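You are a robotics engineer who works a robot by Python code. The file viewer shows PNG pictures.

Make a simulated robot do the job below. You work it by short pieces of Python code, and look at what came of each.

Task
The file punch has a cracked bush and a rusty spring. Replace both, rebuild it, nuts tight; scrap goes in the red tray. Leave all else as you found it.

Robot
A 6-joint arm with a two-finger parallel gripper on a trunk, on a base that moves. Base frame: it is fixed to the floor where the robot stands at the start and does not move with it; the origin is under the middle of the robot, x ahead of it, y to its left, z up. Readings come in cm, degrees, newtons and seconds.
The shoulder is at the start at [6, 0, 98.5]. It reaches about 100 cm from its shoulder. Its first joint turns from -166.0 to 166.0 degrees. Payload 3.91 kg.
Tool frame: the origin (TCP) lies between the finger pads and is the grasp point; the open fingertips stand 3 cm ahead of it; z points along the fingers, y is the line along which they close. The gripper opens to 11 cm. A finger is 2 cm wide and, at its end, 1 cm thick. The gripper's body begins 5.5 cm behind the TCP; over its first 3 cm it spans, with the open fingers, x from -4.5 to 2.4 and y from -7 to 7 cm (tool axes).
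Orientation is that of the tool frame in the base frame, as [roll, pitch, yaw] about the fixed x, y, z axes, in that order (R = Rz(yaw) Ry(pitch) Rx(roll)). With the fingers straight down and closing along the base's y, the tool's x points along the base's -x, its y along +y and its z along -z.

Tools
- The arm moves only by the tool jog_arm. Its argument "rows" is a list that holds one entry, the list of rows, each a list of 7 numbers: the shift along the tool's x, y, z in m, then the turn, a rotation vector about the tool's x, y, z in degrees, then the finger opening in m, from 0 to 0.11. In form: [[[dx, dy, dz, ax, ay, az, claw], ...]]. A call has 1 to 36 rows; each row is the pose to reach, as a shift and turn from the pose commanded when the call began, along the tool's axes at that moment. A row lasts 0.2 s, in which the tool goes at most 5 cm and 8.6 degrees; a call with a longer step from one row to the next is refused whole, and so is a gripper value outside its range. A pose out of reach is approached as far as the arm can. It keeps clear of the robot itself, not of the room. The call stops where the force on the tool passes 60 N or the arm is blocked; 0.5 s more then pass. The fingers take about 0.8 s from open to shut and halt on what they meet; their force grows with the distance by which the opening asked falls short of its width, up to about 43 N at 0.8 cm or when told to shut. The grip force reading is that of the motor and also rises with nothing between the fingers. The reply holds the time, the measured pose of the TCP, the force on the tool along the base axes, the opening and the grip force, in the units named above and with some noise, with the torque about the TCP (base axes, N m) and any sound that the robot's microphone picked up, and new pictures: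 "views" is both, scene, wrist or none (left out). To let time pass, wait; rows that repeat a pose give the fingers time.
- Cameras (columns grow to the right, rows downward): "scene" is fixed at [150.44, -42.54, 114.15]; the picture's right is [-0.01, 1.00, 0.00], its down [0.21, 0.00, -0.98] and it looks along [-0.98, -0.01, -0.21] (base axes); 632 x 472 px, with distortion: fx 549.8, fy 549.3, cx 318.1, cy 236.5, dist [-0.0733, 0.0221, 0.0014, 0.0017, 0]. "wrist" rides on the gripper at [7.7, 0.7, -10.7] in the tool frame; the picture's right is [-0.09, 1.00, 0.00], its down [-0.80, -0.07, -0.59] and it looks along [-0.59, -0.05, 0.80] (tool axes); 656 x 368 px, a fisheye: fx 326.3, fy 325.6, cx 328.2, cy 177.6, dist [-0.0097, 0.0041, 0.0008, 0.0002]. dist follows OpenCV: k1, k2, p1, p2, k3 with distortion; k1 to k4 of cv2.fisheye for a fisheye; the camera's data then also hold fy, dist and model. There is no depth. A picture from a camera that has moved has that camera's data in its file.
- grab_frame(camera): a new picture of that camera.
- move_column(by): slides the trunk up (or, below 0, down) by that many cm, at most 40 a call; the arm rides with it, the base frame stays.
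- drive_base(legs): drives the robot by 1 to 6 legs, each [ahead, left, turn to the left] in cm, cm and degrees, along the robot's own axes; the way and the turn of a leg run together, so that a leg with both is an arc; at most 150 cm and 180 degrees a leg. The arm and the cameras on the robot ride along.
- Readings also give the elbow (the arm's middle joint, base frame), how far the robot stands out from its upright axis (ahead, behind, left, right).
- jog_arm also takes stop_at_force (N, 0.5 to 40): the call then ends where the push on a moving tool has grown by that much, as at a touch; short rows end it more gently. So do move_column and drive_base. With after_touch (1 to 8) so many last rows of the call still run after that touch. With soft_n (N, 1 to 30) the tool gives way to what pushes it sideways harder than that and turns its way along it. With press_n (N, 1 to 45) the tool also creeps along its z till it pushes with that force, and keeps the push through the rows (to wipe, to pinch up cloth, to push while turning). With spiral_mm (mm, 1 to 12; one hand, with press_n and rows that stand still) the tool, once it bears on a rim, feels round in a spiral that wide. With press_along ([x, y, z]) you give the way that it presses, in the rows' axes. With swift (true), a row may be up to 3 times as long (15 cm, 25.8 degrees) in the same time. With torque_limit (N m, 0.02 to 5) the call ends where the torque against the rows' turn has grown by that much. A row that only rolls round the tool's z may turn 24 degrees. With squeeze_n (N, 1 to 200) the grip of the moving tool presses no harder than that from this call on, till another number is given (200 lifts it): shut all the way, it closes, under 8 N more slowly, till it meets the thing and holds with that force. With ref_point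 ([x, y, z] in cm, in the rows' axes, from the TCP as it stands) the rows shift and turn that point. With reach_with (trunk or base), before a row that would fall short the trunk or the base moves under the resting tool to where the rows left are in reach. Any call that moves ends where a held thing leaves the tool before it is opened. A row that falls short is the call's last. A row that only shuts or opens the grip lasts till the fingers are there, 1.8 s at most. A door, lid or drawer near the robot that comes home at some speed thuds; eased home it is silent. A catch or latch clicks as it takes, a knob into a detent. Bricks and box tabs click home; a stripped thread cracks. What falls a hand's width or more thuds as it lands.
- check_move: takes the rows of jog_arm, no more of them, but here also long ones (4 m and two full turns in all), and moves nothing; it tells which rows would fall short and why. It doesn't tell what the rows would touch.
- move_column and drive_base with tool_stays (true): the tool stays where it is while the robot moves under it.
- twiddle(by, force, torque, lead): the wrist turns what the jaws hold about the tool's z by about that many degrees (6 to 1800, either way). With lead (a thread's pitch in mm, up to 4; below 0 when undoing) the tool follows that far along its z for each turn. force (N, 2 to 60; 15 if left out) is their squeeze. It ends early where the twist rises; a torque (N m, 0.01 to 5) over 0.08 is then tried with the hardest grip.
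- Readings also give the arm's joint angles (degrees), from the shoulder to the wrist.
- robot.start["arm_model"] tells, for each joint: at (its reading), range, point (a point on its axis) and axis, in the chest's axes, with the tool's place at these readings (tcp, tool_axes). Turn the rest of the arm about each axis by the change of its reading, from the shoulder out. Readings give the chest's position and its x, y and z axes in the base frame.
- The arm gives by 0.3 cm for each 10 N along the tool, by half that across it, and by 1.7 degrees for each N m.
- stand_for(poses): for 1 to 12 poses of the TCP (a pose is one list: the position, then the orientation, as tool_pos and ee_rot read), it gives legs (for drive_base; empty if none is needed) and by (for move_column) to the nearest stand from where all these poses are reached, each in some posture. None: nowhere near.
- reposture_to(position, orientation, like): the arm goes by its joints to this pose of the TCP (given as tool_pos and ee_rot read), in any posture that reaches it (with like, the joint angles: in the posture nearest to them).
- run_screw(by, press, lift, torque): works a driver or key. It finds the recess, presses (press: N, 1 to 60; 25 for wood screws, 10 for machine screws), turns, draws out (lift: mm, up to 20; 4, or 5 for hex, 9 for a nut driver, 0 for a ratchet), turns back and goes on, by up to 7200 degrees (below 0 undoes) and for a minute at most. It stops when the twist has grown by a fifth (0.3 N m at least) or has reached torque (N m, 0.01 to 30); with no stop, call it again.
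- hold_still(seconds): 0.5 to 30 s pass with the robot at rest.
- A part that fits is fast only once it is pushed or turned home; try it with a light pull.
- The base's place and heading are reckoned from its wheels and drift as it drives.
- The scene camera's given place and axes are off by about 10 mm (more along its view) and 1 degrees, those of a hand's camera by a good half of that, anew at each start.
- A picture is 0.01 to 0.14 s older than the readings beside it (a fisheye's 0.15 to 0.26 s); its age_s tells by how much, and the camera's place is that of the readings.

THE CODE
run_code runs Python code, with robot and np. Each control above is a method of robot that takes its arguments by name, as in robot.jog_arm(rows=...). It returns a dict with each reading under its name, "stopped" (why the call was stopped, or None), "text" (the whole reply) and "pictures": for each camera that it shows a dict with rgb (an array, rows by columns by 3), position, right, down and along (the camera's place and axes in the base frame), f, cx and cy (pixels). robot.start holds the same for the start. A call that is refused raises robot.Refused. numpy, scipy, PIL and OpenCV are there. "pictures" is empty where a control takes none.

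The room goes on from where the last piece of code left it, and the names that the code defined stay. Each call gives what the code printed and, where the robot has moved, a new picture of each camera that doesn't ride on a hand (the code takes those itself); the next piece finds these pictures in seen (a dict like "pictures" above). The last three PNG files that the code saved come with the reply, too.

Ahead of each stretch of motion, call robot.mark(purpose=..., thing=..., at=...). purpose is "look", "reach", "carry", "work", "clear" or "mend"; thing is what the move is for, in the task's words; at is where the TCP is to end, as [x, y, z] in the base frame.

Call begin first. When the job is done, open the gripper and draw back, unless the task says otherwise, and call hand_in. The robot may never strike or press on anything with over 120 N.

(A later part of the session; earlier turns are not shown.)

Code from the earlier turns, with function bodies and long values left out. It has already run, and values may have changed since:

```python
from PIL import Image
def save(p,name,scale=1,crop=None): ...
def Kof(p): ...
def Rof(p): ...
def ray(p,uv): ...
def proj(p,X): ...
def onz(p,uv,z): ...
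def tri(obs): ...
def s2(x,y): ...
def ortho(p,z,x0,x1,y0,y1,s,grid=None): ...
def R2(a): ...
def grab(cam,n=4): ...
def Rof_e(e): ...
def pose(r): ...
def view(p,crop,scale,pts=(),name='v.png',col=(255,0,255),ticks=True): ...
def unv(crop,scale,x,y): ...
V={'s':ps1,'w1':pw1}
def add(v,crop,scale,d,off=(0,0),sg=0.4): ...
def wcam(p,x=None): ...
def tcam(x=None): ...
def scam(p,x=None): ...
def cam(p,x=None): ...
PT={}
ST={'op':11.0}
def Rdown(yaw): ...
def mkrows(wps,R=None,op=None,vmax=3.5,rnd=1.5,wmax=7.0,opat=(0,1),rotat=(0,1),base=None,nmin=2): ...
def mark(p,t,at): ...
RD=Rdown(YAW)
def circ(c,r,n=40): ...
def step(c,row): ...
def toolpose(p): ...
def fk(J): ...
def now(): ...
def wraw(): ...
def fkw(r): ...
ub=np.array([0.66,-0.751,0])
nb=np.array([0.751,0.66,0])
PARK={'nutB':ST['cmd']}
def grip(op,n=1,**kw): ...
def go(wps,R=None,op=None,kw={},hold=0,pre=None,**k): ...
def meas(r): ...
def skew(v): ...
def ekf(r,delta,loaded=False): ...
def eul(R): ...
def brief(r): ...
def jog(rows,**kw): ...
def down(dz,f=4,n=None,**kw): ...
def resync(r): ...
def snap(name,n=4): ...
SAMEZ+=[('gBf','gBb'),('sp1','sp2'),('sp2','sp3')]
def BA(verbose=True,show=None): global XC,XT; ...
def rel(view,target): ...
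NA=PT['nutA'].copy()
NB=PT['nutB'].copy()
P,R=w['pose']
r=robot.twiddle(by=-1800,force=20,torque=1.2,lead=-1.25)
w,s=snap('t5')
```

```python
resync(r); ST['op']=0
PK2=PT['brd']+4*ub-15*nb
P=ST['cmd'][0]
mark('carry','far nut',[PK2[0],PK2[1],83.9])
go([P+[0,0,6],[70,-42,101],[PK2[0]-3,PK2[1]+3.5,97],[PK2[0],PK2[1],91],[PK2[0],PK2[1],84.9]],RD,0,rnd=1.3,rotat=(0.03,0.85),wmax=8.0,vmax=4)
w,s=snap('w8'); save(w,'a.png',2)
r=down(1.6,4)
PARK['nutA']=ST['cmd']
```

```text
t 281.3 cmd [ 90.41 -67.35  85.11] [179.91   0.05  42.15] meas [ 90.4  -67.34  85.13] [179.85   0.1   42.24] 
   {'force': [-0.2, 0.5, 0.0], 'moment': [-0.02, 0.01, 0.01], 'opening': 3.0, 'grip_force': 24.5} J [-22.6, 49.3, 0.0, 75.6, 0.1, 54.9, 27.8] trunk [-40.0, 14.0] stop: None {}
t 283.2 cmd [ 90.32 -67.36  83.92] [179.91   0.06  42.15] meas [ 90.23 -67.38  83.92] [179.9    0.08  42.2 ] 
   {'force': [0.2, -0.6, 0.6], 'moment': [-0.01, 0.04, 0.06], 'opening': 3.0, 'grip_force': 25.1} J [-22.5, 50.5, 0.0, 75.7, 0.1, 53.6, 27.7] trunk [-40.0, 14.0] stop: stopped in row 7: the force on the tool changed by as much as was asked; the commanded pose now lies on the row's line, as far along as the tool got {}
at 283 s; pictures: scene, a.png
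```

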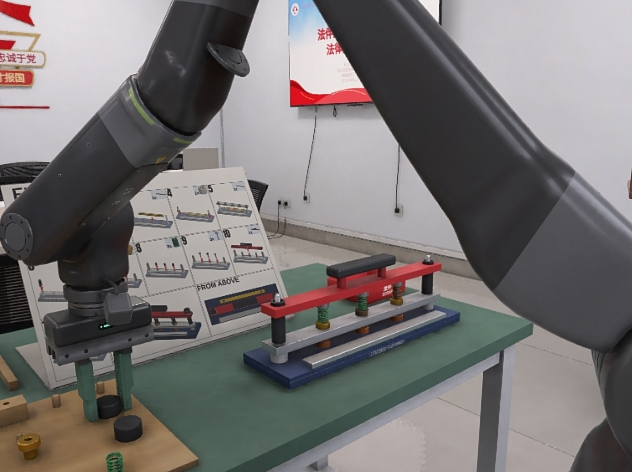

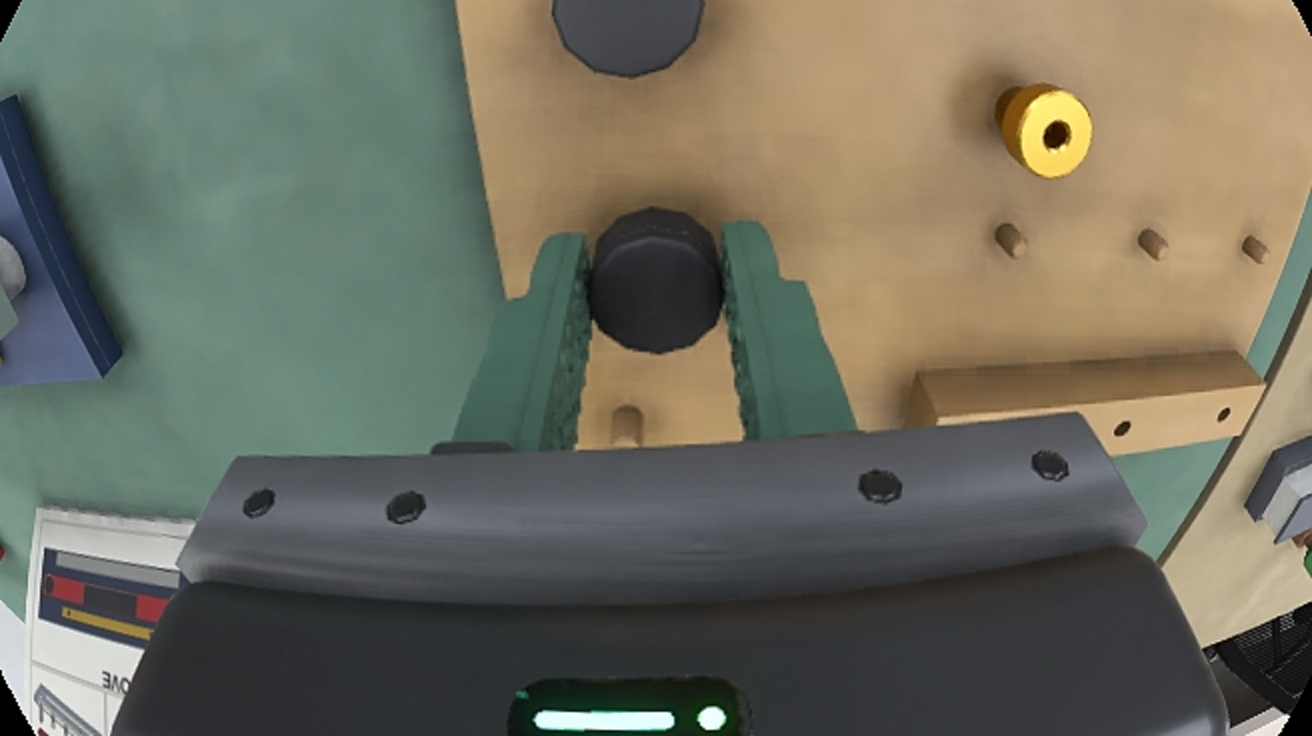

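```python
CEN=(NA+NB)/2; uu=(NB-NA); uu[2]=0; uu/=np.linalg.norm(uu); nn=np.array([-uu[1],uu[0],0]); print(CEN,uu,nn)
def W(u,n,z): return np.r_[(CEN+u*uu+n*nn)[:2],z]
def UN(P): d=np.array(P)-CEN; return np.array([d@uu,d@nn,P[2]])
for k in PT: print(k,UN(PT[k]).round(2),end='; ')
def box(u0,u1,n0,n1,z0,z1,m=12):
    t=np.linspace(0,1,m); o=[]
    for z in (z0,z1):
        o+=[W(u0+(u1-u0)*a,n,z) for a in t for n in (n0,n1)]+[W(u,n0+(n1-n0)*a,z) for a in t[::3] for u in (u0,u1)]
    return np.array(o)
hb=box(-5,5,-1.3,1.3,91.7,93.1)
a=view(scam(V['s']),(315,245,405,300),10,proj(scam(V['s']),hb),'a.png')
view(wcam(V['w6']),(480,70,656,150),6,proj(wcam(V['w6']),hb),'b.png')
view(wcam(V['w8']),(440,30,656,240),5,[proj(wcam(V['w8']),PT[k]) for k in PT],'c.png')
```

```text
[ 66.0376 -35.6972  92.159 ] [ 0.6703 -0.7421  0.    ] [0.7421 0.6703 0.    ]
nutB [16.47  0.   92.16]; redBf [18.16  1.65 90.01]; gBf [18.15  1.62 84.52]; stBf [14.95  5.33 82.52]; stBb [14.97  3.16 82.52]; bBf [18.94  5.41 81.74]; nutA [-16.47   0.    92.16]; redAf [-18.18   1.6   90.01]; gAf [-18.19   1.61  84.51]; stAf [-14.97   5.31  82.52]; stAb [-14.93   3.12  82.52]; bAf [-18.88   5.39  81.74]; brd [36.06 11.91 80.76]; nbush [49.48  0.3  82.87]; tc [-28.55  14.13  79.89]; redBb [18.17 -1.74 90.01]; bBb [18.95 -5.55 81.74]; brd2 [ 35.63 -12.04  80.76]; h1 [49.62 -9.32 82.99]; h2 [55.24 -9.45 82.99]; h3 [60.69 -9.56 82.99]; blkf [47.63 -7.98 82.99]; blkb [ 47.6  -10.54  82.99]; peg1 [38.61 -9.06 82.19]; peg2 [44.08 -9.19 82.19]; sp1 [49.7  -3.33 81.73]; gBb [18.11 -1.74 84.52]; sp2 [55.28 -3.43 81.73]; sp3 [60.69 -3.47 81.73];
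at 283 s; pictures: a.png, b.png, c.png
```

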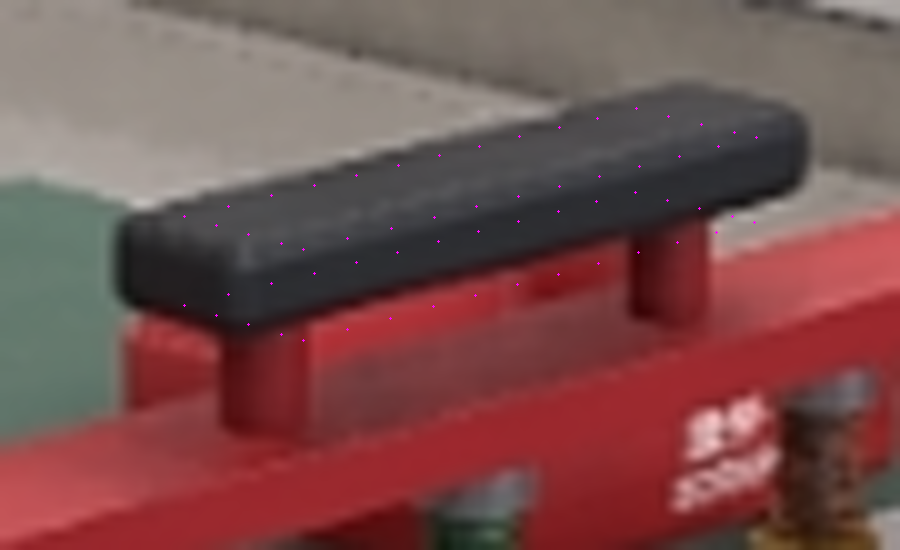

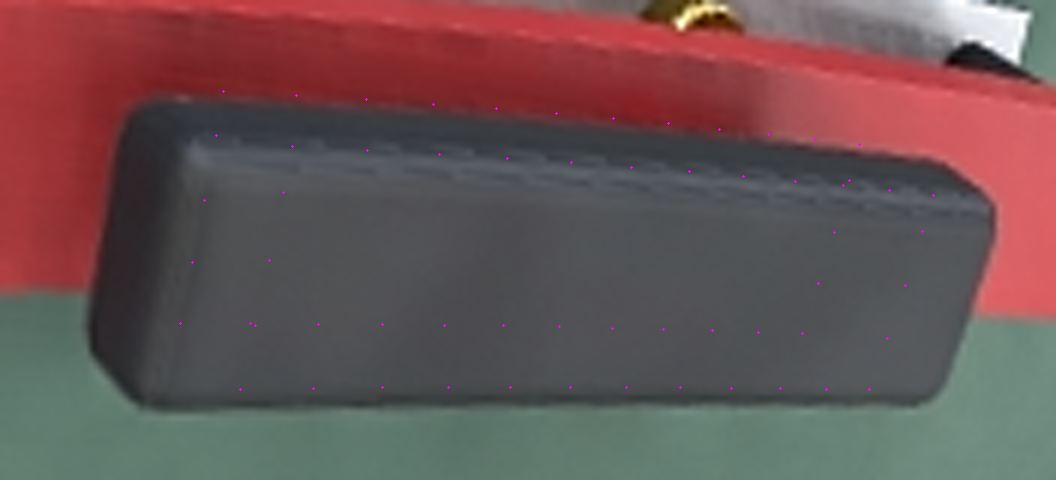

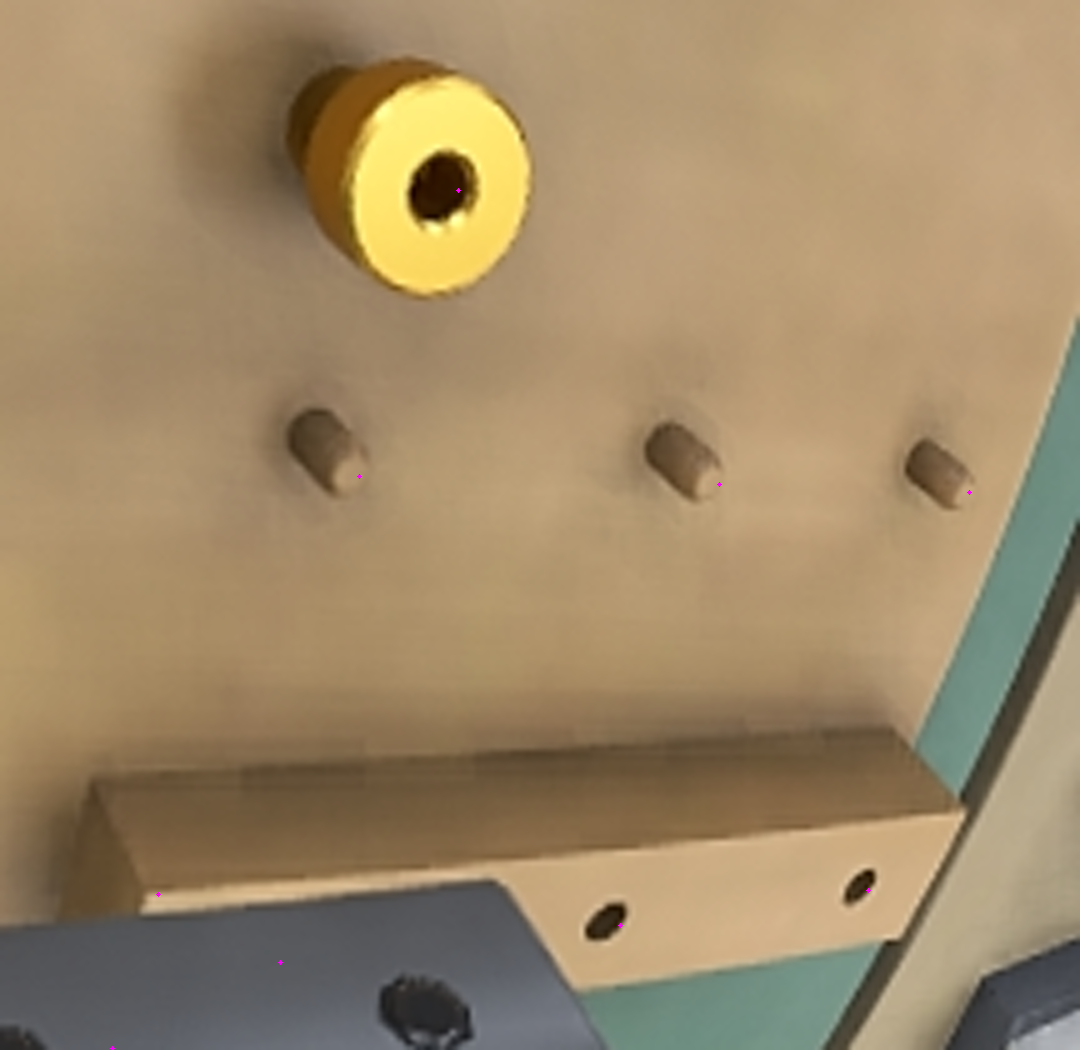

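```python
add('w8',(440,30),5,dict(nbush=(443,190),sp1=(350,476),sp2=(709,484),sp3=(961,494),h2=(606,921),h3=(860,887),blkf=(146,893)))
YAW=float(np.degrees(np.arctan2(nn[1],nn[0]))); RD=Rdown(YAW); RH=Rdown(YAW-90)
P=ST['cmd'][0]
mark('clear','far nut',P+[0,0,5])
grip(4.6)
mark('reach','top bar',W(0,0,93.7))
go([P+[0,0,8],W(28,-3,101),W(4,0,101),W(0,0,98.5)],RH,4.6,vmax=4.0,hold=1,rotat=(0.12,0.95),wmax=8)
w,s=snap('w9'); w=wcam(w)
hb=box(-6,6,-1.3,1.3,91.9,93.35); rb=box(-18.2,18.2,-1.7,1.7,90,90,40)
view(w,(130,0,530,230),3,list(proj(w,hb))+list(proj(w,rb))+list(proj(w,box(-15,15,3.15,5.32,82.52,82.52,40)))+list(proj(w,box(-19,19,-5.5,5.4,81.74,81.74,40))),'a.png')
```

```text
t 283.8 cmd [ 90.29 -67.37  83.93] [179.91   0.06  42.15] meas [ 90.22 -67.38  83.95] [179.92   0.06  42.2 ] 
   {'force': [0.3, 0.4, -0.9], 'moment': [-0.03, -0.03, 0.02], 'opening': 4.61, 'grip_force': 0.1} J [-22.5, 50.5, 0.0, 75.6, 0.1, 53.7, 27.7] trunk [-40.0, 14.0] stop: None {'mean force': [-0.08, 0.33, 0.06]}
t 288.9 cmd [ 66.04 -35.64  98.42] [-179.96   -0.01  -47.92] meas [ 66.04 -35.62  98.4 ] [-179.77    0.03  -47.92] 
   {'force': [-0.7, -0.4, 0.0], 'moment': [0.03, -0.03, -0.02], 'opening': 4.61, 'grip_force': 0.0} J [19.6, 35.4, 0.0, 75.6, -0.1, 69.2, 75.9] trunk [-40.0, 14.0] stop: None {}
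at 289 s; pictures: scene, a.png
```

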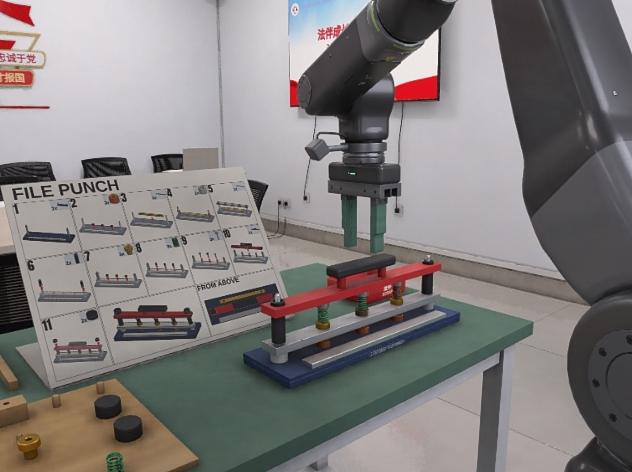

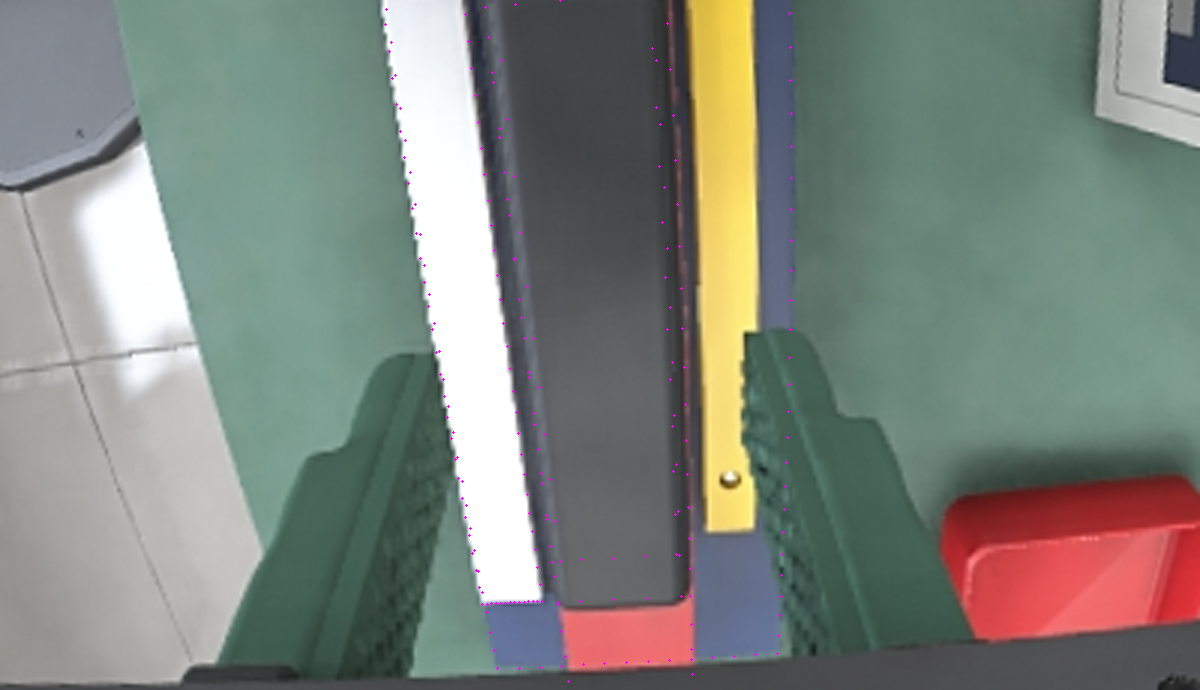

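```python
go([W(0,-0.04,93.7)],None,4.0,vmax=2.2)
r=grip(0,2,squeeze_n=200)
w,s=snap('bar0'); BAR0=ST['cmd']
mark('carry','top bar',W(0,9.8,83.9))
P=ST['cmd'][0]
go([P+[0,0,3.2]],None,0,vmax=0.6,kw=dict(stop_at_force=20),hold=1)
w,s=snap('bar3'); BAR3=ST['cmd']
view(s,(245,220,455,370),5,[],'a.png'); 
a=view(V['bar0'],(200,0,460,230),2.4,[],None); b=view(V['bar3'],(200,0,460,230),2.4,[],None); Image.fromarray(np.hstack([a,b])).save('b.png')
```

```text
t 290.5 cmd [ 66.05 -35.72  93.75] [-179.95   -0.    -47.93] meas [ 66.1  -35.72  93.81] [-179.92   -0.01  -47.93] 
   {'force': [-0.7, -0.5, 0.1], 'moment': [0.03, -0.01, 0.03], 'opening': 4.4, 'grip_force': 0.1} J [19.5, 38.5, 0.0, 78.9, 0.0, 62.6, 75.9] trunk [-40.0, 14.0] stop: None {}
t 291.2 cmd [ 66.09 -35.71  93.79] [-179.96   -0.    -47.93] meas [ 66.16 -35.7   93.86] [179.98  -0.01 -47.9 ] 
   {'force': [-1.8, -2.5, 0.1], 'moment': [-0.08, 0.08, -0.04], 'opening': 2.99, 'grip_force': 42.7} J [19.5, 38.3, 0.0, 79.1, 0.0, 62.5, 75.8] trunk [-40.0, 14.0] stop: None {'mean force': [-1.03, -1.14, 0.25]}
t 293.2 cmd [ 66.09 -35.71  96.99] [-179.96   -0.    -47.93] meas [ 66.12 -35.79  96.92] [-179.85   -0.05  -47.87] 
   {'force': [0.0, 0.0, -4.8], 'moment': [-0.01, 0.01, -0.02], 'opening': 2.99, 'grip_force': 42.9} J [19.4, 36.3, 0.0, 76.7, 0.0, 67.1, 75.9] trunk [-40.0, 14.0] stop: None {}
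at 293 s; pictures: scene, a.png, b.png
```

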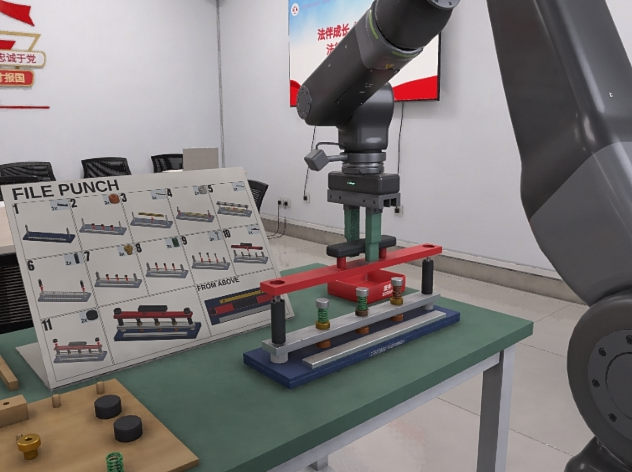

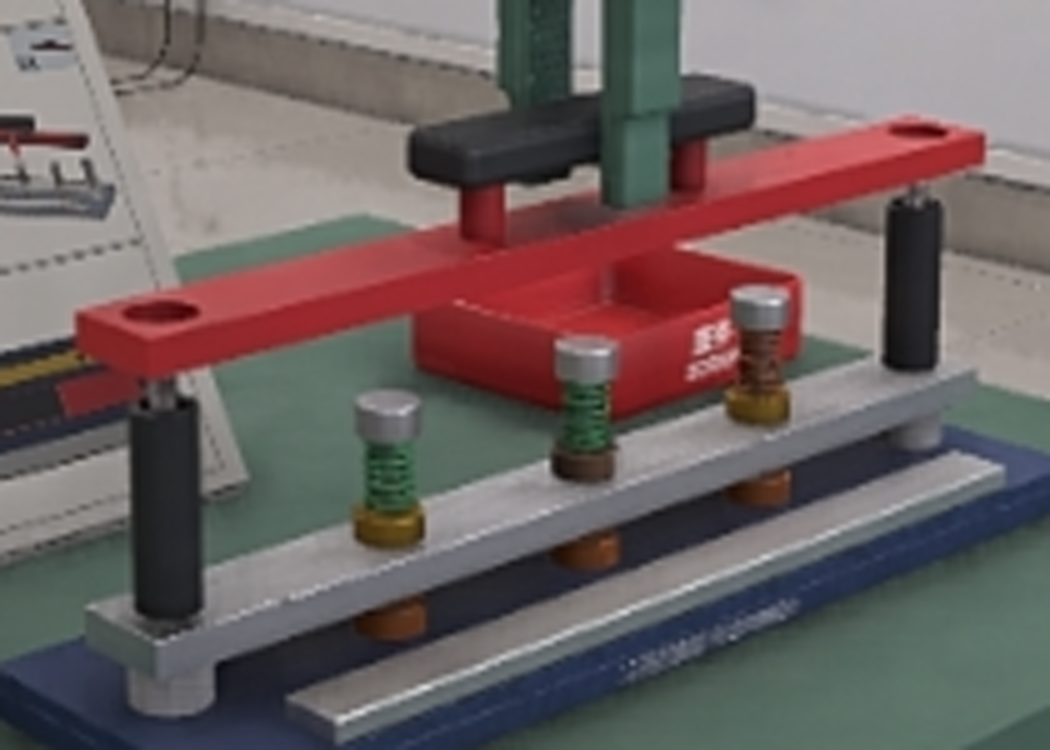

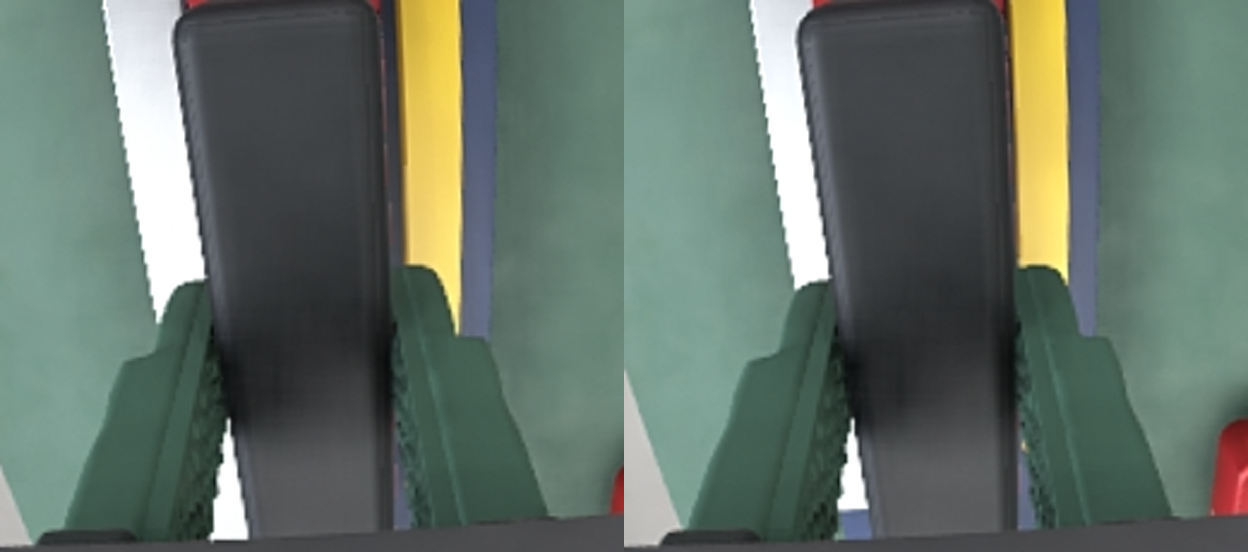

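```python
P=ST['cmd'][0]
go([P+[0,0,1.2],W(0,5,98.2),W(0,10,95),W(0,10,85.9)],None,0,vmax=2.6,rnd=1.0)
r=down(1.7,4)
PARK['bar']=ST['cmd']
w,s=snap('barP'); view(s,(240,240,520,420),4,[],'a.png'); save(w,'b.png',2)
```

```text
t 296.1 cmd [ 73.46 -28.99  85.9 ] [-179.96   -0.    -47.93] meas [ 73.53 -28.94  85.8 ] [-179.83   -0.09  -47.91] 
   {'force': [-0.5, -0.6, -5.6], 'moment': [0.01, 0.0, -0.03], 'opening': 2.99, 'grip_force': 43.1} J [22.8, 37.2, 0.0, 99.0, 0.0, 44.0, 72.5] trunk [-40.0, 14.0] stop: None {}
t 297.7 cmd [ 73.4  -29.01  84.99] [-179.96   -0.01  -47.92] meas [ 73.34 -29.03  84.96] [-179.87   -0.06  -47.89] 
   {'force': [0.4, -0.1, -3.5], 'moment': [-0.02, -0.1, -0.04], 'opening': 2.99, 'grip_force': 43.4} J [22.8, 38.4, 0.0, 98.9, 0.0, 42.7, 72.6] trunk [-40.0, 14.0] stop: stopped in row 6: the force on the tool changed by as much as was asked; the commanded pose now lies on the row's line, as far along as the tool got {}
at 298 s; pictures: scene, a.png, b.png
```

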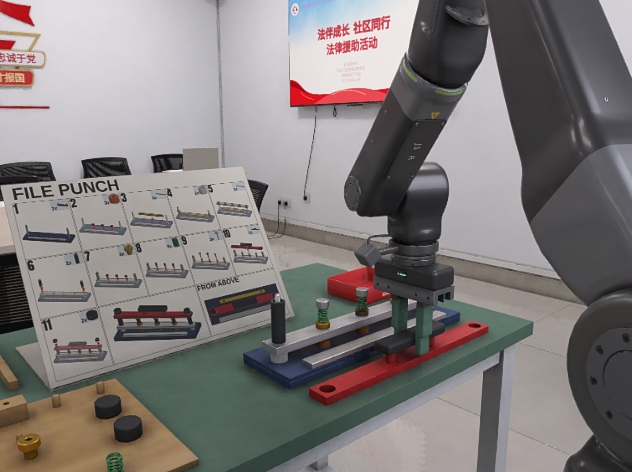

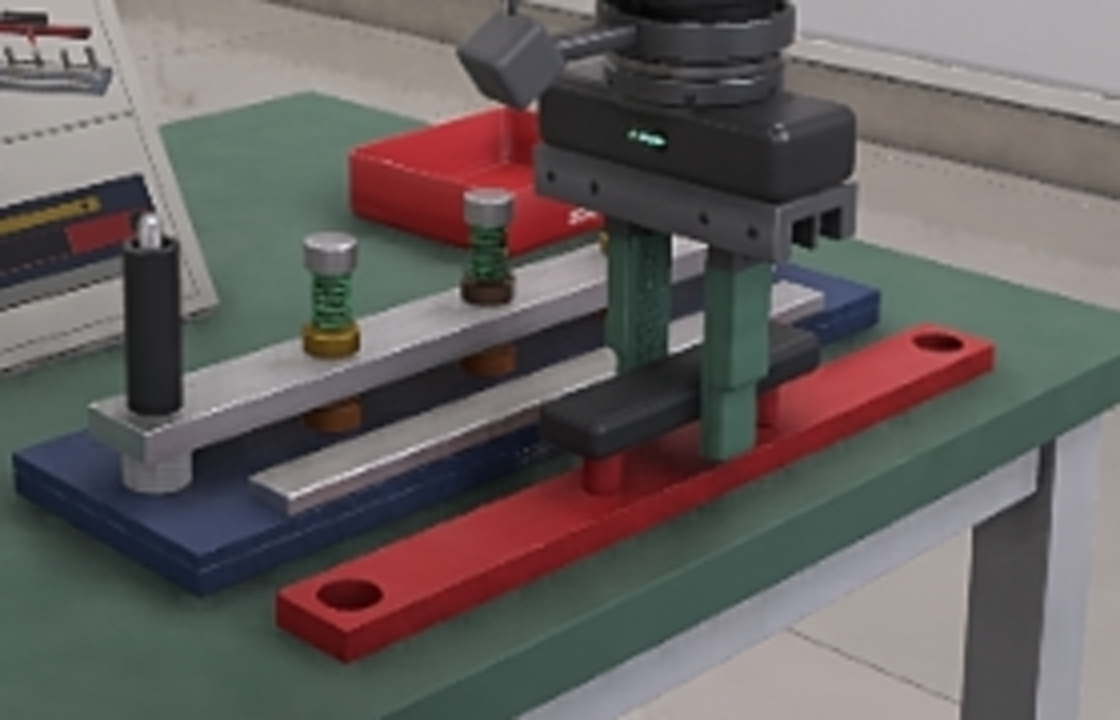

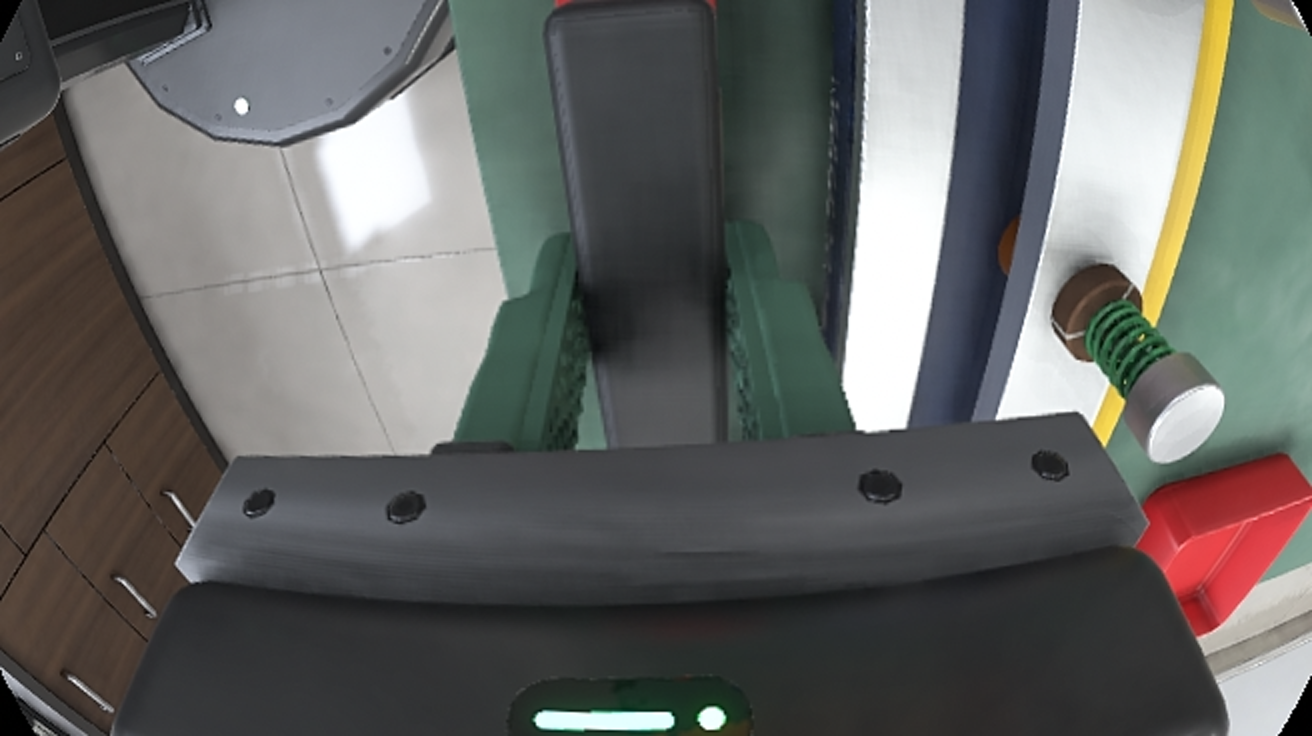

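```python
P=ST['cmd'][0]
mark('clear','top bar',P+[0,0,5])
grip(4.2)
mark('reach','middle punch pin',W(0,0,91))
go([P+[0,0,7],W(0,5,96),W(0,0,96),W(0,0,94.5)],RD,3.2,vmax=3.0,hold=1,rotat=(0.2,0.97),opat=(0.35,0.9),wmax=8.2)
w,s=snap('p1'); w=wcam(w)
st=np.concatenate([circ(W(u,-0.04,z),r_,24) for u in(-7.5,0,7.5) for z,r_ in ((88.9,0.9),(85.3,1.0))])
view(w,(150,20,510,170),3.5,list(proj(w,st))+[proj(w,PT[k]) for k in PT],'a.png')
view(scam(s),(300,265,420,345),10,proj(scam(s),st[::3]),'b.png'); save(w,'c.png',2)
```

```text
t 298.4 cmd [ 73.41 -29.    84.98] [-179.94   -0.01  -47.92] meas [ 73.43 -28.96  84.96] [-179.78   -0.08  -47.91] 
   {'force': [-0.1, -0.3, 0.8], 'moment': [0.01, -0.02, -0.02], 'opening': 4.16, 'grip_force': 0.1} J [22.9, 38.4, 0.0, 99.0, 0.0, 42.8, 72.5] trunk [-40.0, 14.0] stop: None {'mean force': [-0.24, -0.26, -1.53]}
t 303.1 cmd [ 66.07 -35.71  94.51] [-179.99   -0.02   42.09] meas [ 66.12 -35.72  94.53] [-179.89   -0.23   42.08] 
   {'force': [-0.5, -0.1, -0.1], 'moment': [0.01, 0.05, 0.01], 'opening': 3.27, 'grip_force': 0.0} J [19.4, 38.0, 0.0, 78.4, -0.1, 63.7, -13.9] trunk [-40.0, 14.0] stop: None {}
at 303 s; pictures: scene, a.png, b.png, c.png
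```

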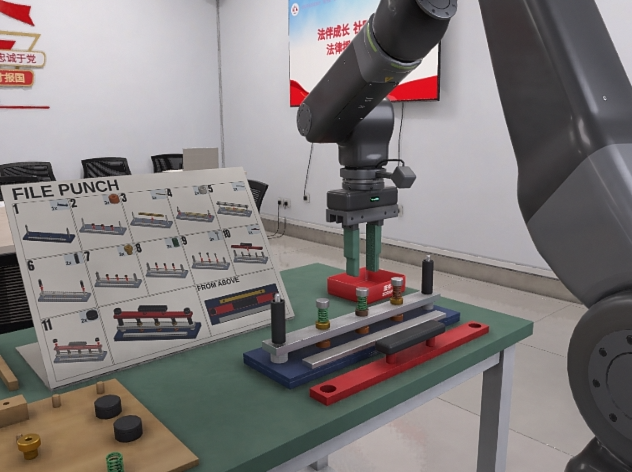

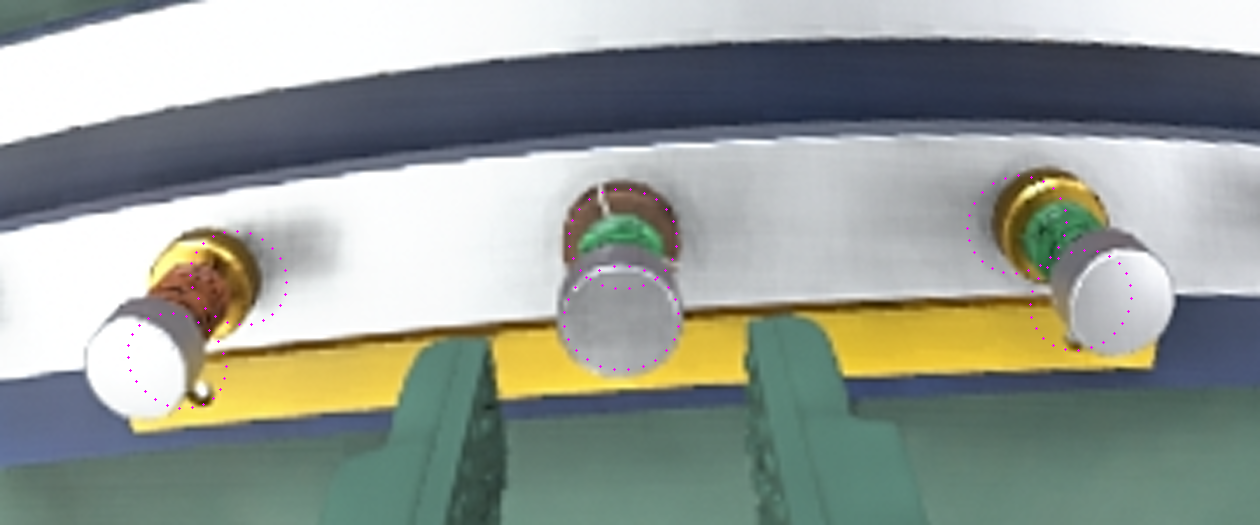

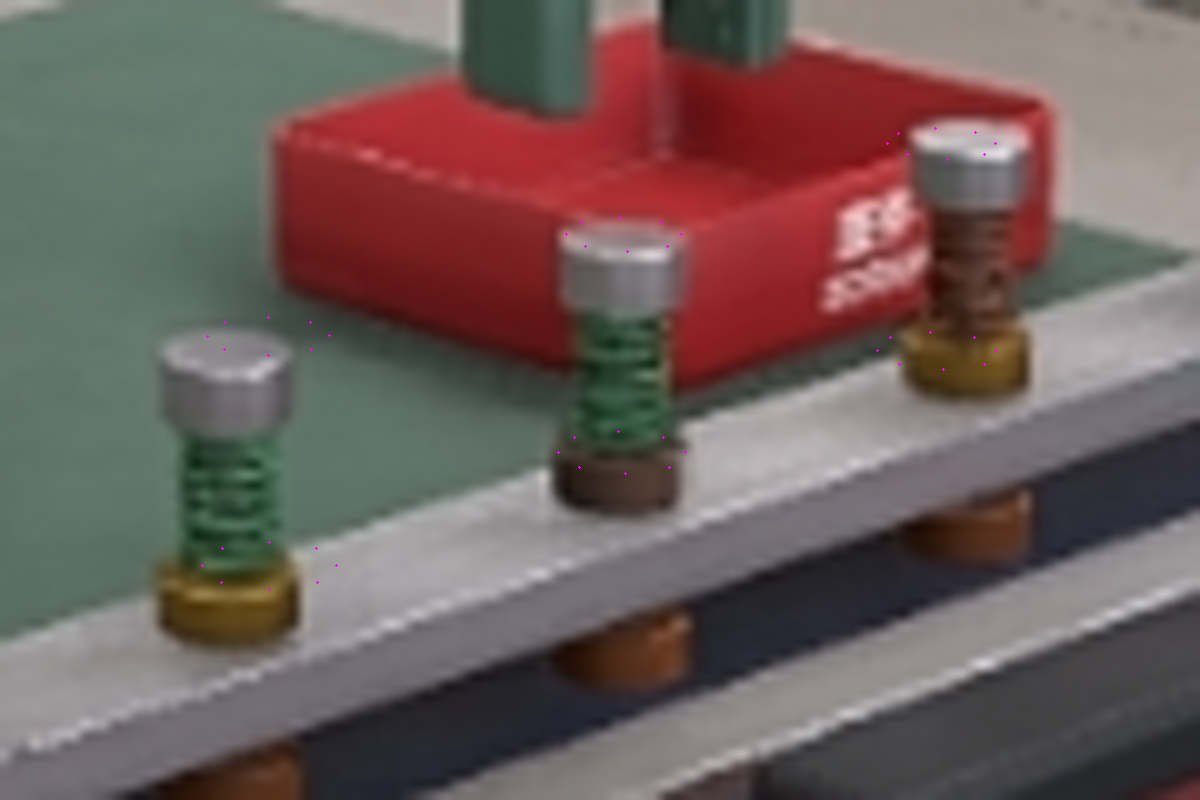

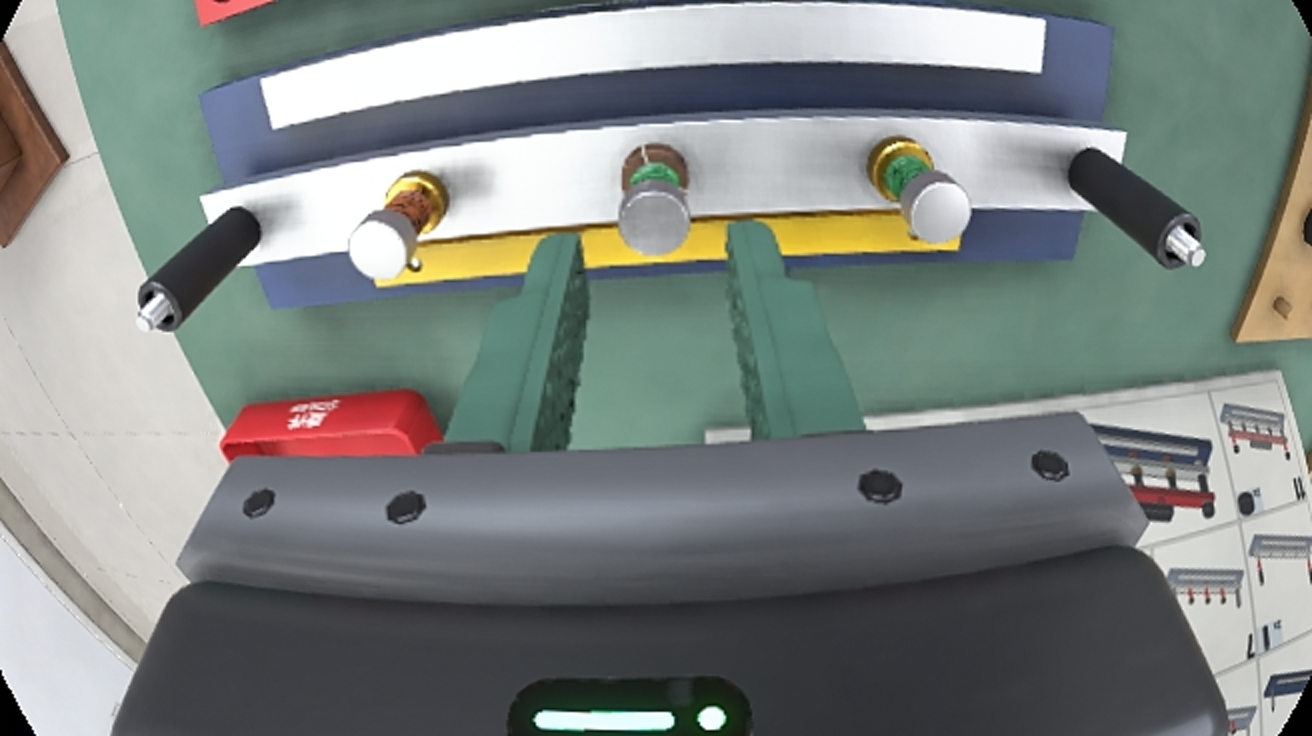

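```python
w=wcam(V['p1']); pp=[proj(w,PT[k]) for k in PT]
view(w,(60,25,240,175),6,pp,'a.png'); view(w,(425,0,615,145),6,pp,'b.png')
s=scam(V['sp1'])
a=view(s,(262,288,294,320),14,[],None); b=view(s,(412,248,444,280),14,[],None); c=view(w,(300,66,364,130),7,[],None)
Image.fromarray(np.hstack([a,b,c])).save('c.png')
```

```text
at 303 s; pictures: a.png, b.png, c.png
```

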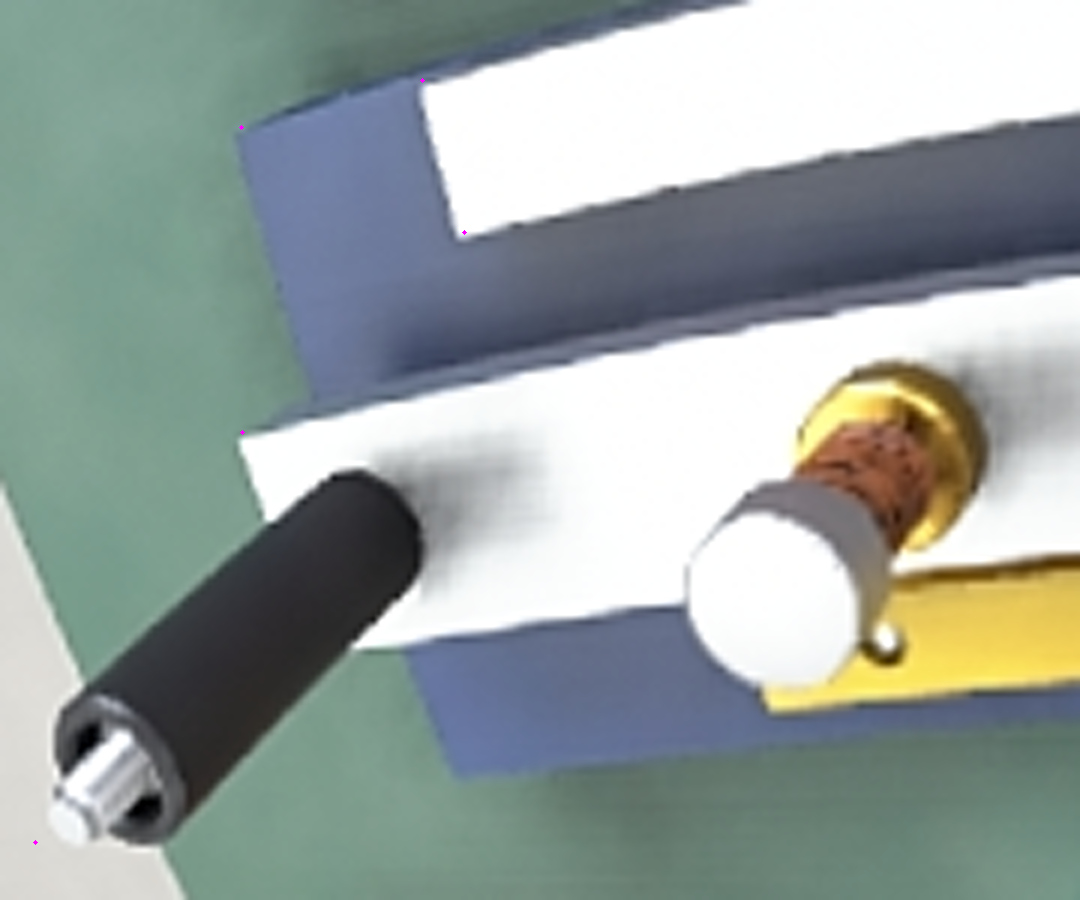

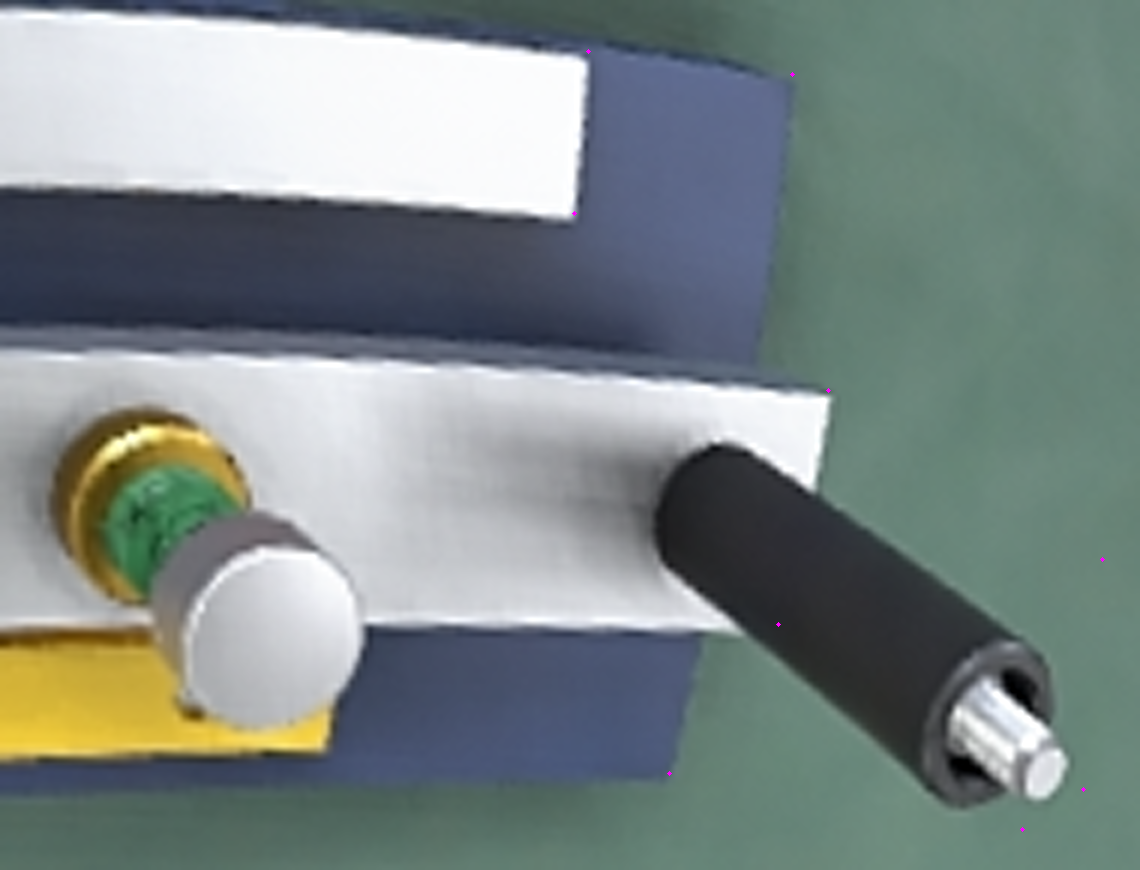

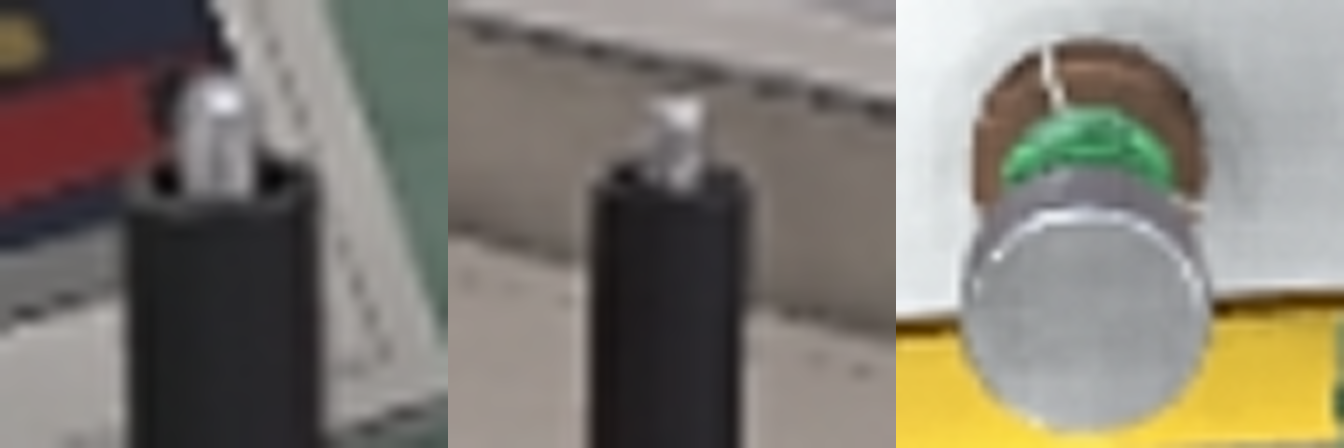

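```python
add('p1',(60,25),6,dict(bAf=(236,134),stAf=(421,87),stAb=(459,240),gAf=(239,439),bAb=(455,780),studA=(70,821),slvA=(121,770),pinA=(773,600),yAb=(770,714)))
add('p1',(425,0),6,dict(bBf=(794,81),stBf=(589,57),stBb=(575,220),gBf=(831,395),bBb=(672,778),studB=(1044,773),slvB=(988,724),pinB=(274,638),yBb=(328,752)))
add('p1',(300,66),7,dict(pinM=(1086-896,318)))
add('s',(262,288),14,dict(studB=(217,82),slvB=(220,186))); add('s',(412,248),14,dict(studA=(676-448,100),slvA=(670-448,178)))
add('s',(300,265),10,dict(pinB=(226,350),pinM=(623,239),pinA=(969,137)))
SAMEZ+=[('studA','studB'),('slvA','slvB'),('pinA','pinB'),('pinA','pinM')]
BA(show=[])
for k in PT: print(k,UN(PT[k]).round(2),end='; ')
```

```text
XC [-0.37 -0.08 -0.04  0.2   0.28 -0.65 -1.69  1.5   0.37 -0.41  0.54  0.26] [0.01 0.08 0.  ] 
sd [0.04 0.02 0.05 0.07 0.14 0.08 0.14 0.17 0.15 0.1  0.11 0.12]
rms 0.24 tips [[0.5, -0.1], [0.5, 0.2], [-0.3, 0.2], [-0.1, 0.5], [-0.4, -0.4], [-0.3, -0.1], [-0.4, -0.1], [0.1, 0.3], [-0.1, -0.3], [0.5, -0.6]] [[-0.1, -0.1], [0.1, -0.0], [-0.7, -0.3], [-0.2, 0.2], [0.2, -0.0], [0.1, -0.6], [-0.2, -0.5], [0.0, -0.1]]
w1 [ 84.68 -31.56 109.9 ] [ 0.07 -0.15 -0.06 -0.11  0.02 -0.08]
w2 [ 76.64 -47.8  100.38] [-0.17  0.04 -0.02  0.05  0.05  0.16]
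w3 [ 77.05 -48.06  93.61] [-0.01  0.04  0.23  0.12 -0.02 -0.05]
w6 [ 55.17 -23.63  97.53] [-0.03  0.02 -0.06  0.01  0.02  0.04]
w4 [ 94.86 -63.26  84.96] [-0.    0.01  0.01 -0.02 -0.02  0.02]
w8 [ 90.45 -67.36  85.18] [ 0.05 -0.02  0.06 -0.04 -0.01  0.01]
p1 [ 66.14 -35.7   94.46] [ 0.04  0.01 -0.06  0.05 -0.03 -0.01]
nutB [ 77.07 -47.92  92.17] [0.05 0.04 0.06] [('w1', [0.3, -0.9])]
stBf [ 80.   -43.21  82.54] [0.05 0.04 0.06] [('w1', [0.1, 0.9])]
nutB [16.47 -0.   92.17]; redBf [18.15  1.64 90.03]; gBf [18.14  1.62 84.54]; stBf [14.94  5.32 82.54]; stBb [14.96  3.16 82.54]; bBf [18.93  5.4  81.77]; nutA [-16.5   -0.02  92.17]; redAf [-18.21   1.58  90.03]; gAf [-18.21   1.61  84.54]; stAf [-14.97   5.3   82.54]; stAb [-14.97   3.12  82.55]; bAf [-18.93   5.39  81.77]; brd [36.02 11.89 80.78]; nbush [49.41  0.3  82.88]; tc [-28.59  14.13  79.91]; redBb [18.16 -1.74 90.02]; bBb [18.94 -5.53 81.77]; brd2 [ 35.59 -12.01  80.78]; h1 [49.56 -9.3  83.  ]; h2 [55.06 -9.39 83.  ]; h3 [60.57 -9.51 83.  ]; blkf [47.56 -7.97 83.  ]; blkb [ 47.53 -10.51  83.  ]; peg1 [38.56 -9.04 82.2 ]; peg2 [44.02 -9.17 82.2 ]; sp1 [49.65 -3.33 81.75]; gBb [18.1  -1.73 84.55]; sp2 [55.21 -3.43 81.74]; sp3 [60.63 -3.49 81.74]; studA [-16.46  -0.08  91.53]; slvA [-16.45  -0.09  90.49]; pinA [-8.27 -0.01 88.85]; studB [16.45 -0.1  91.53]; slvB [16.46 -0.09 90.49]; pinB [ 8.27 -0.03 88.85]; pinM [-0.   -0.01 88.84];
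at 303 s; pictures: none, as the robot has not moved
```

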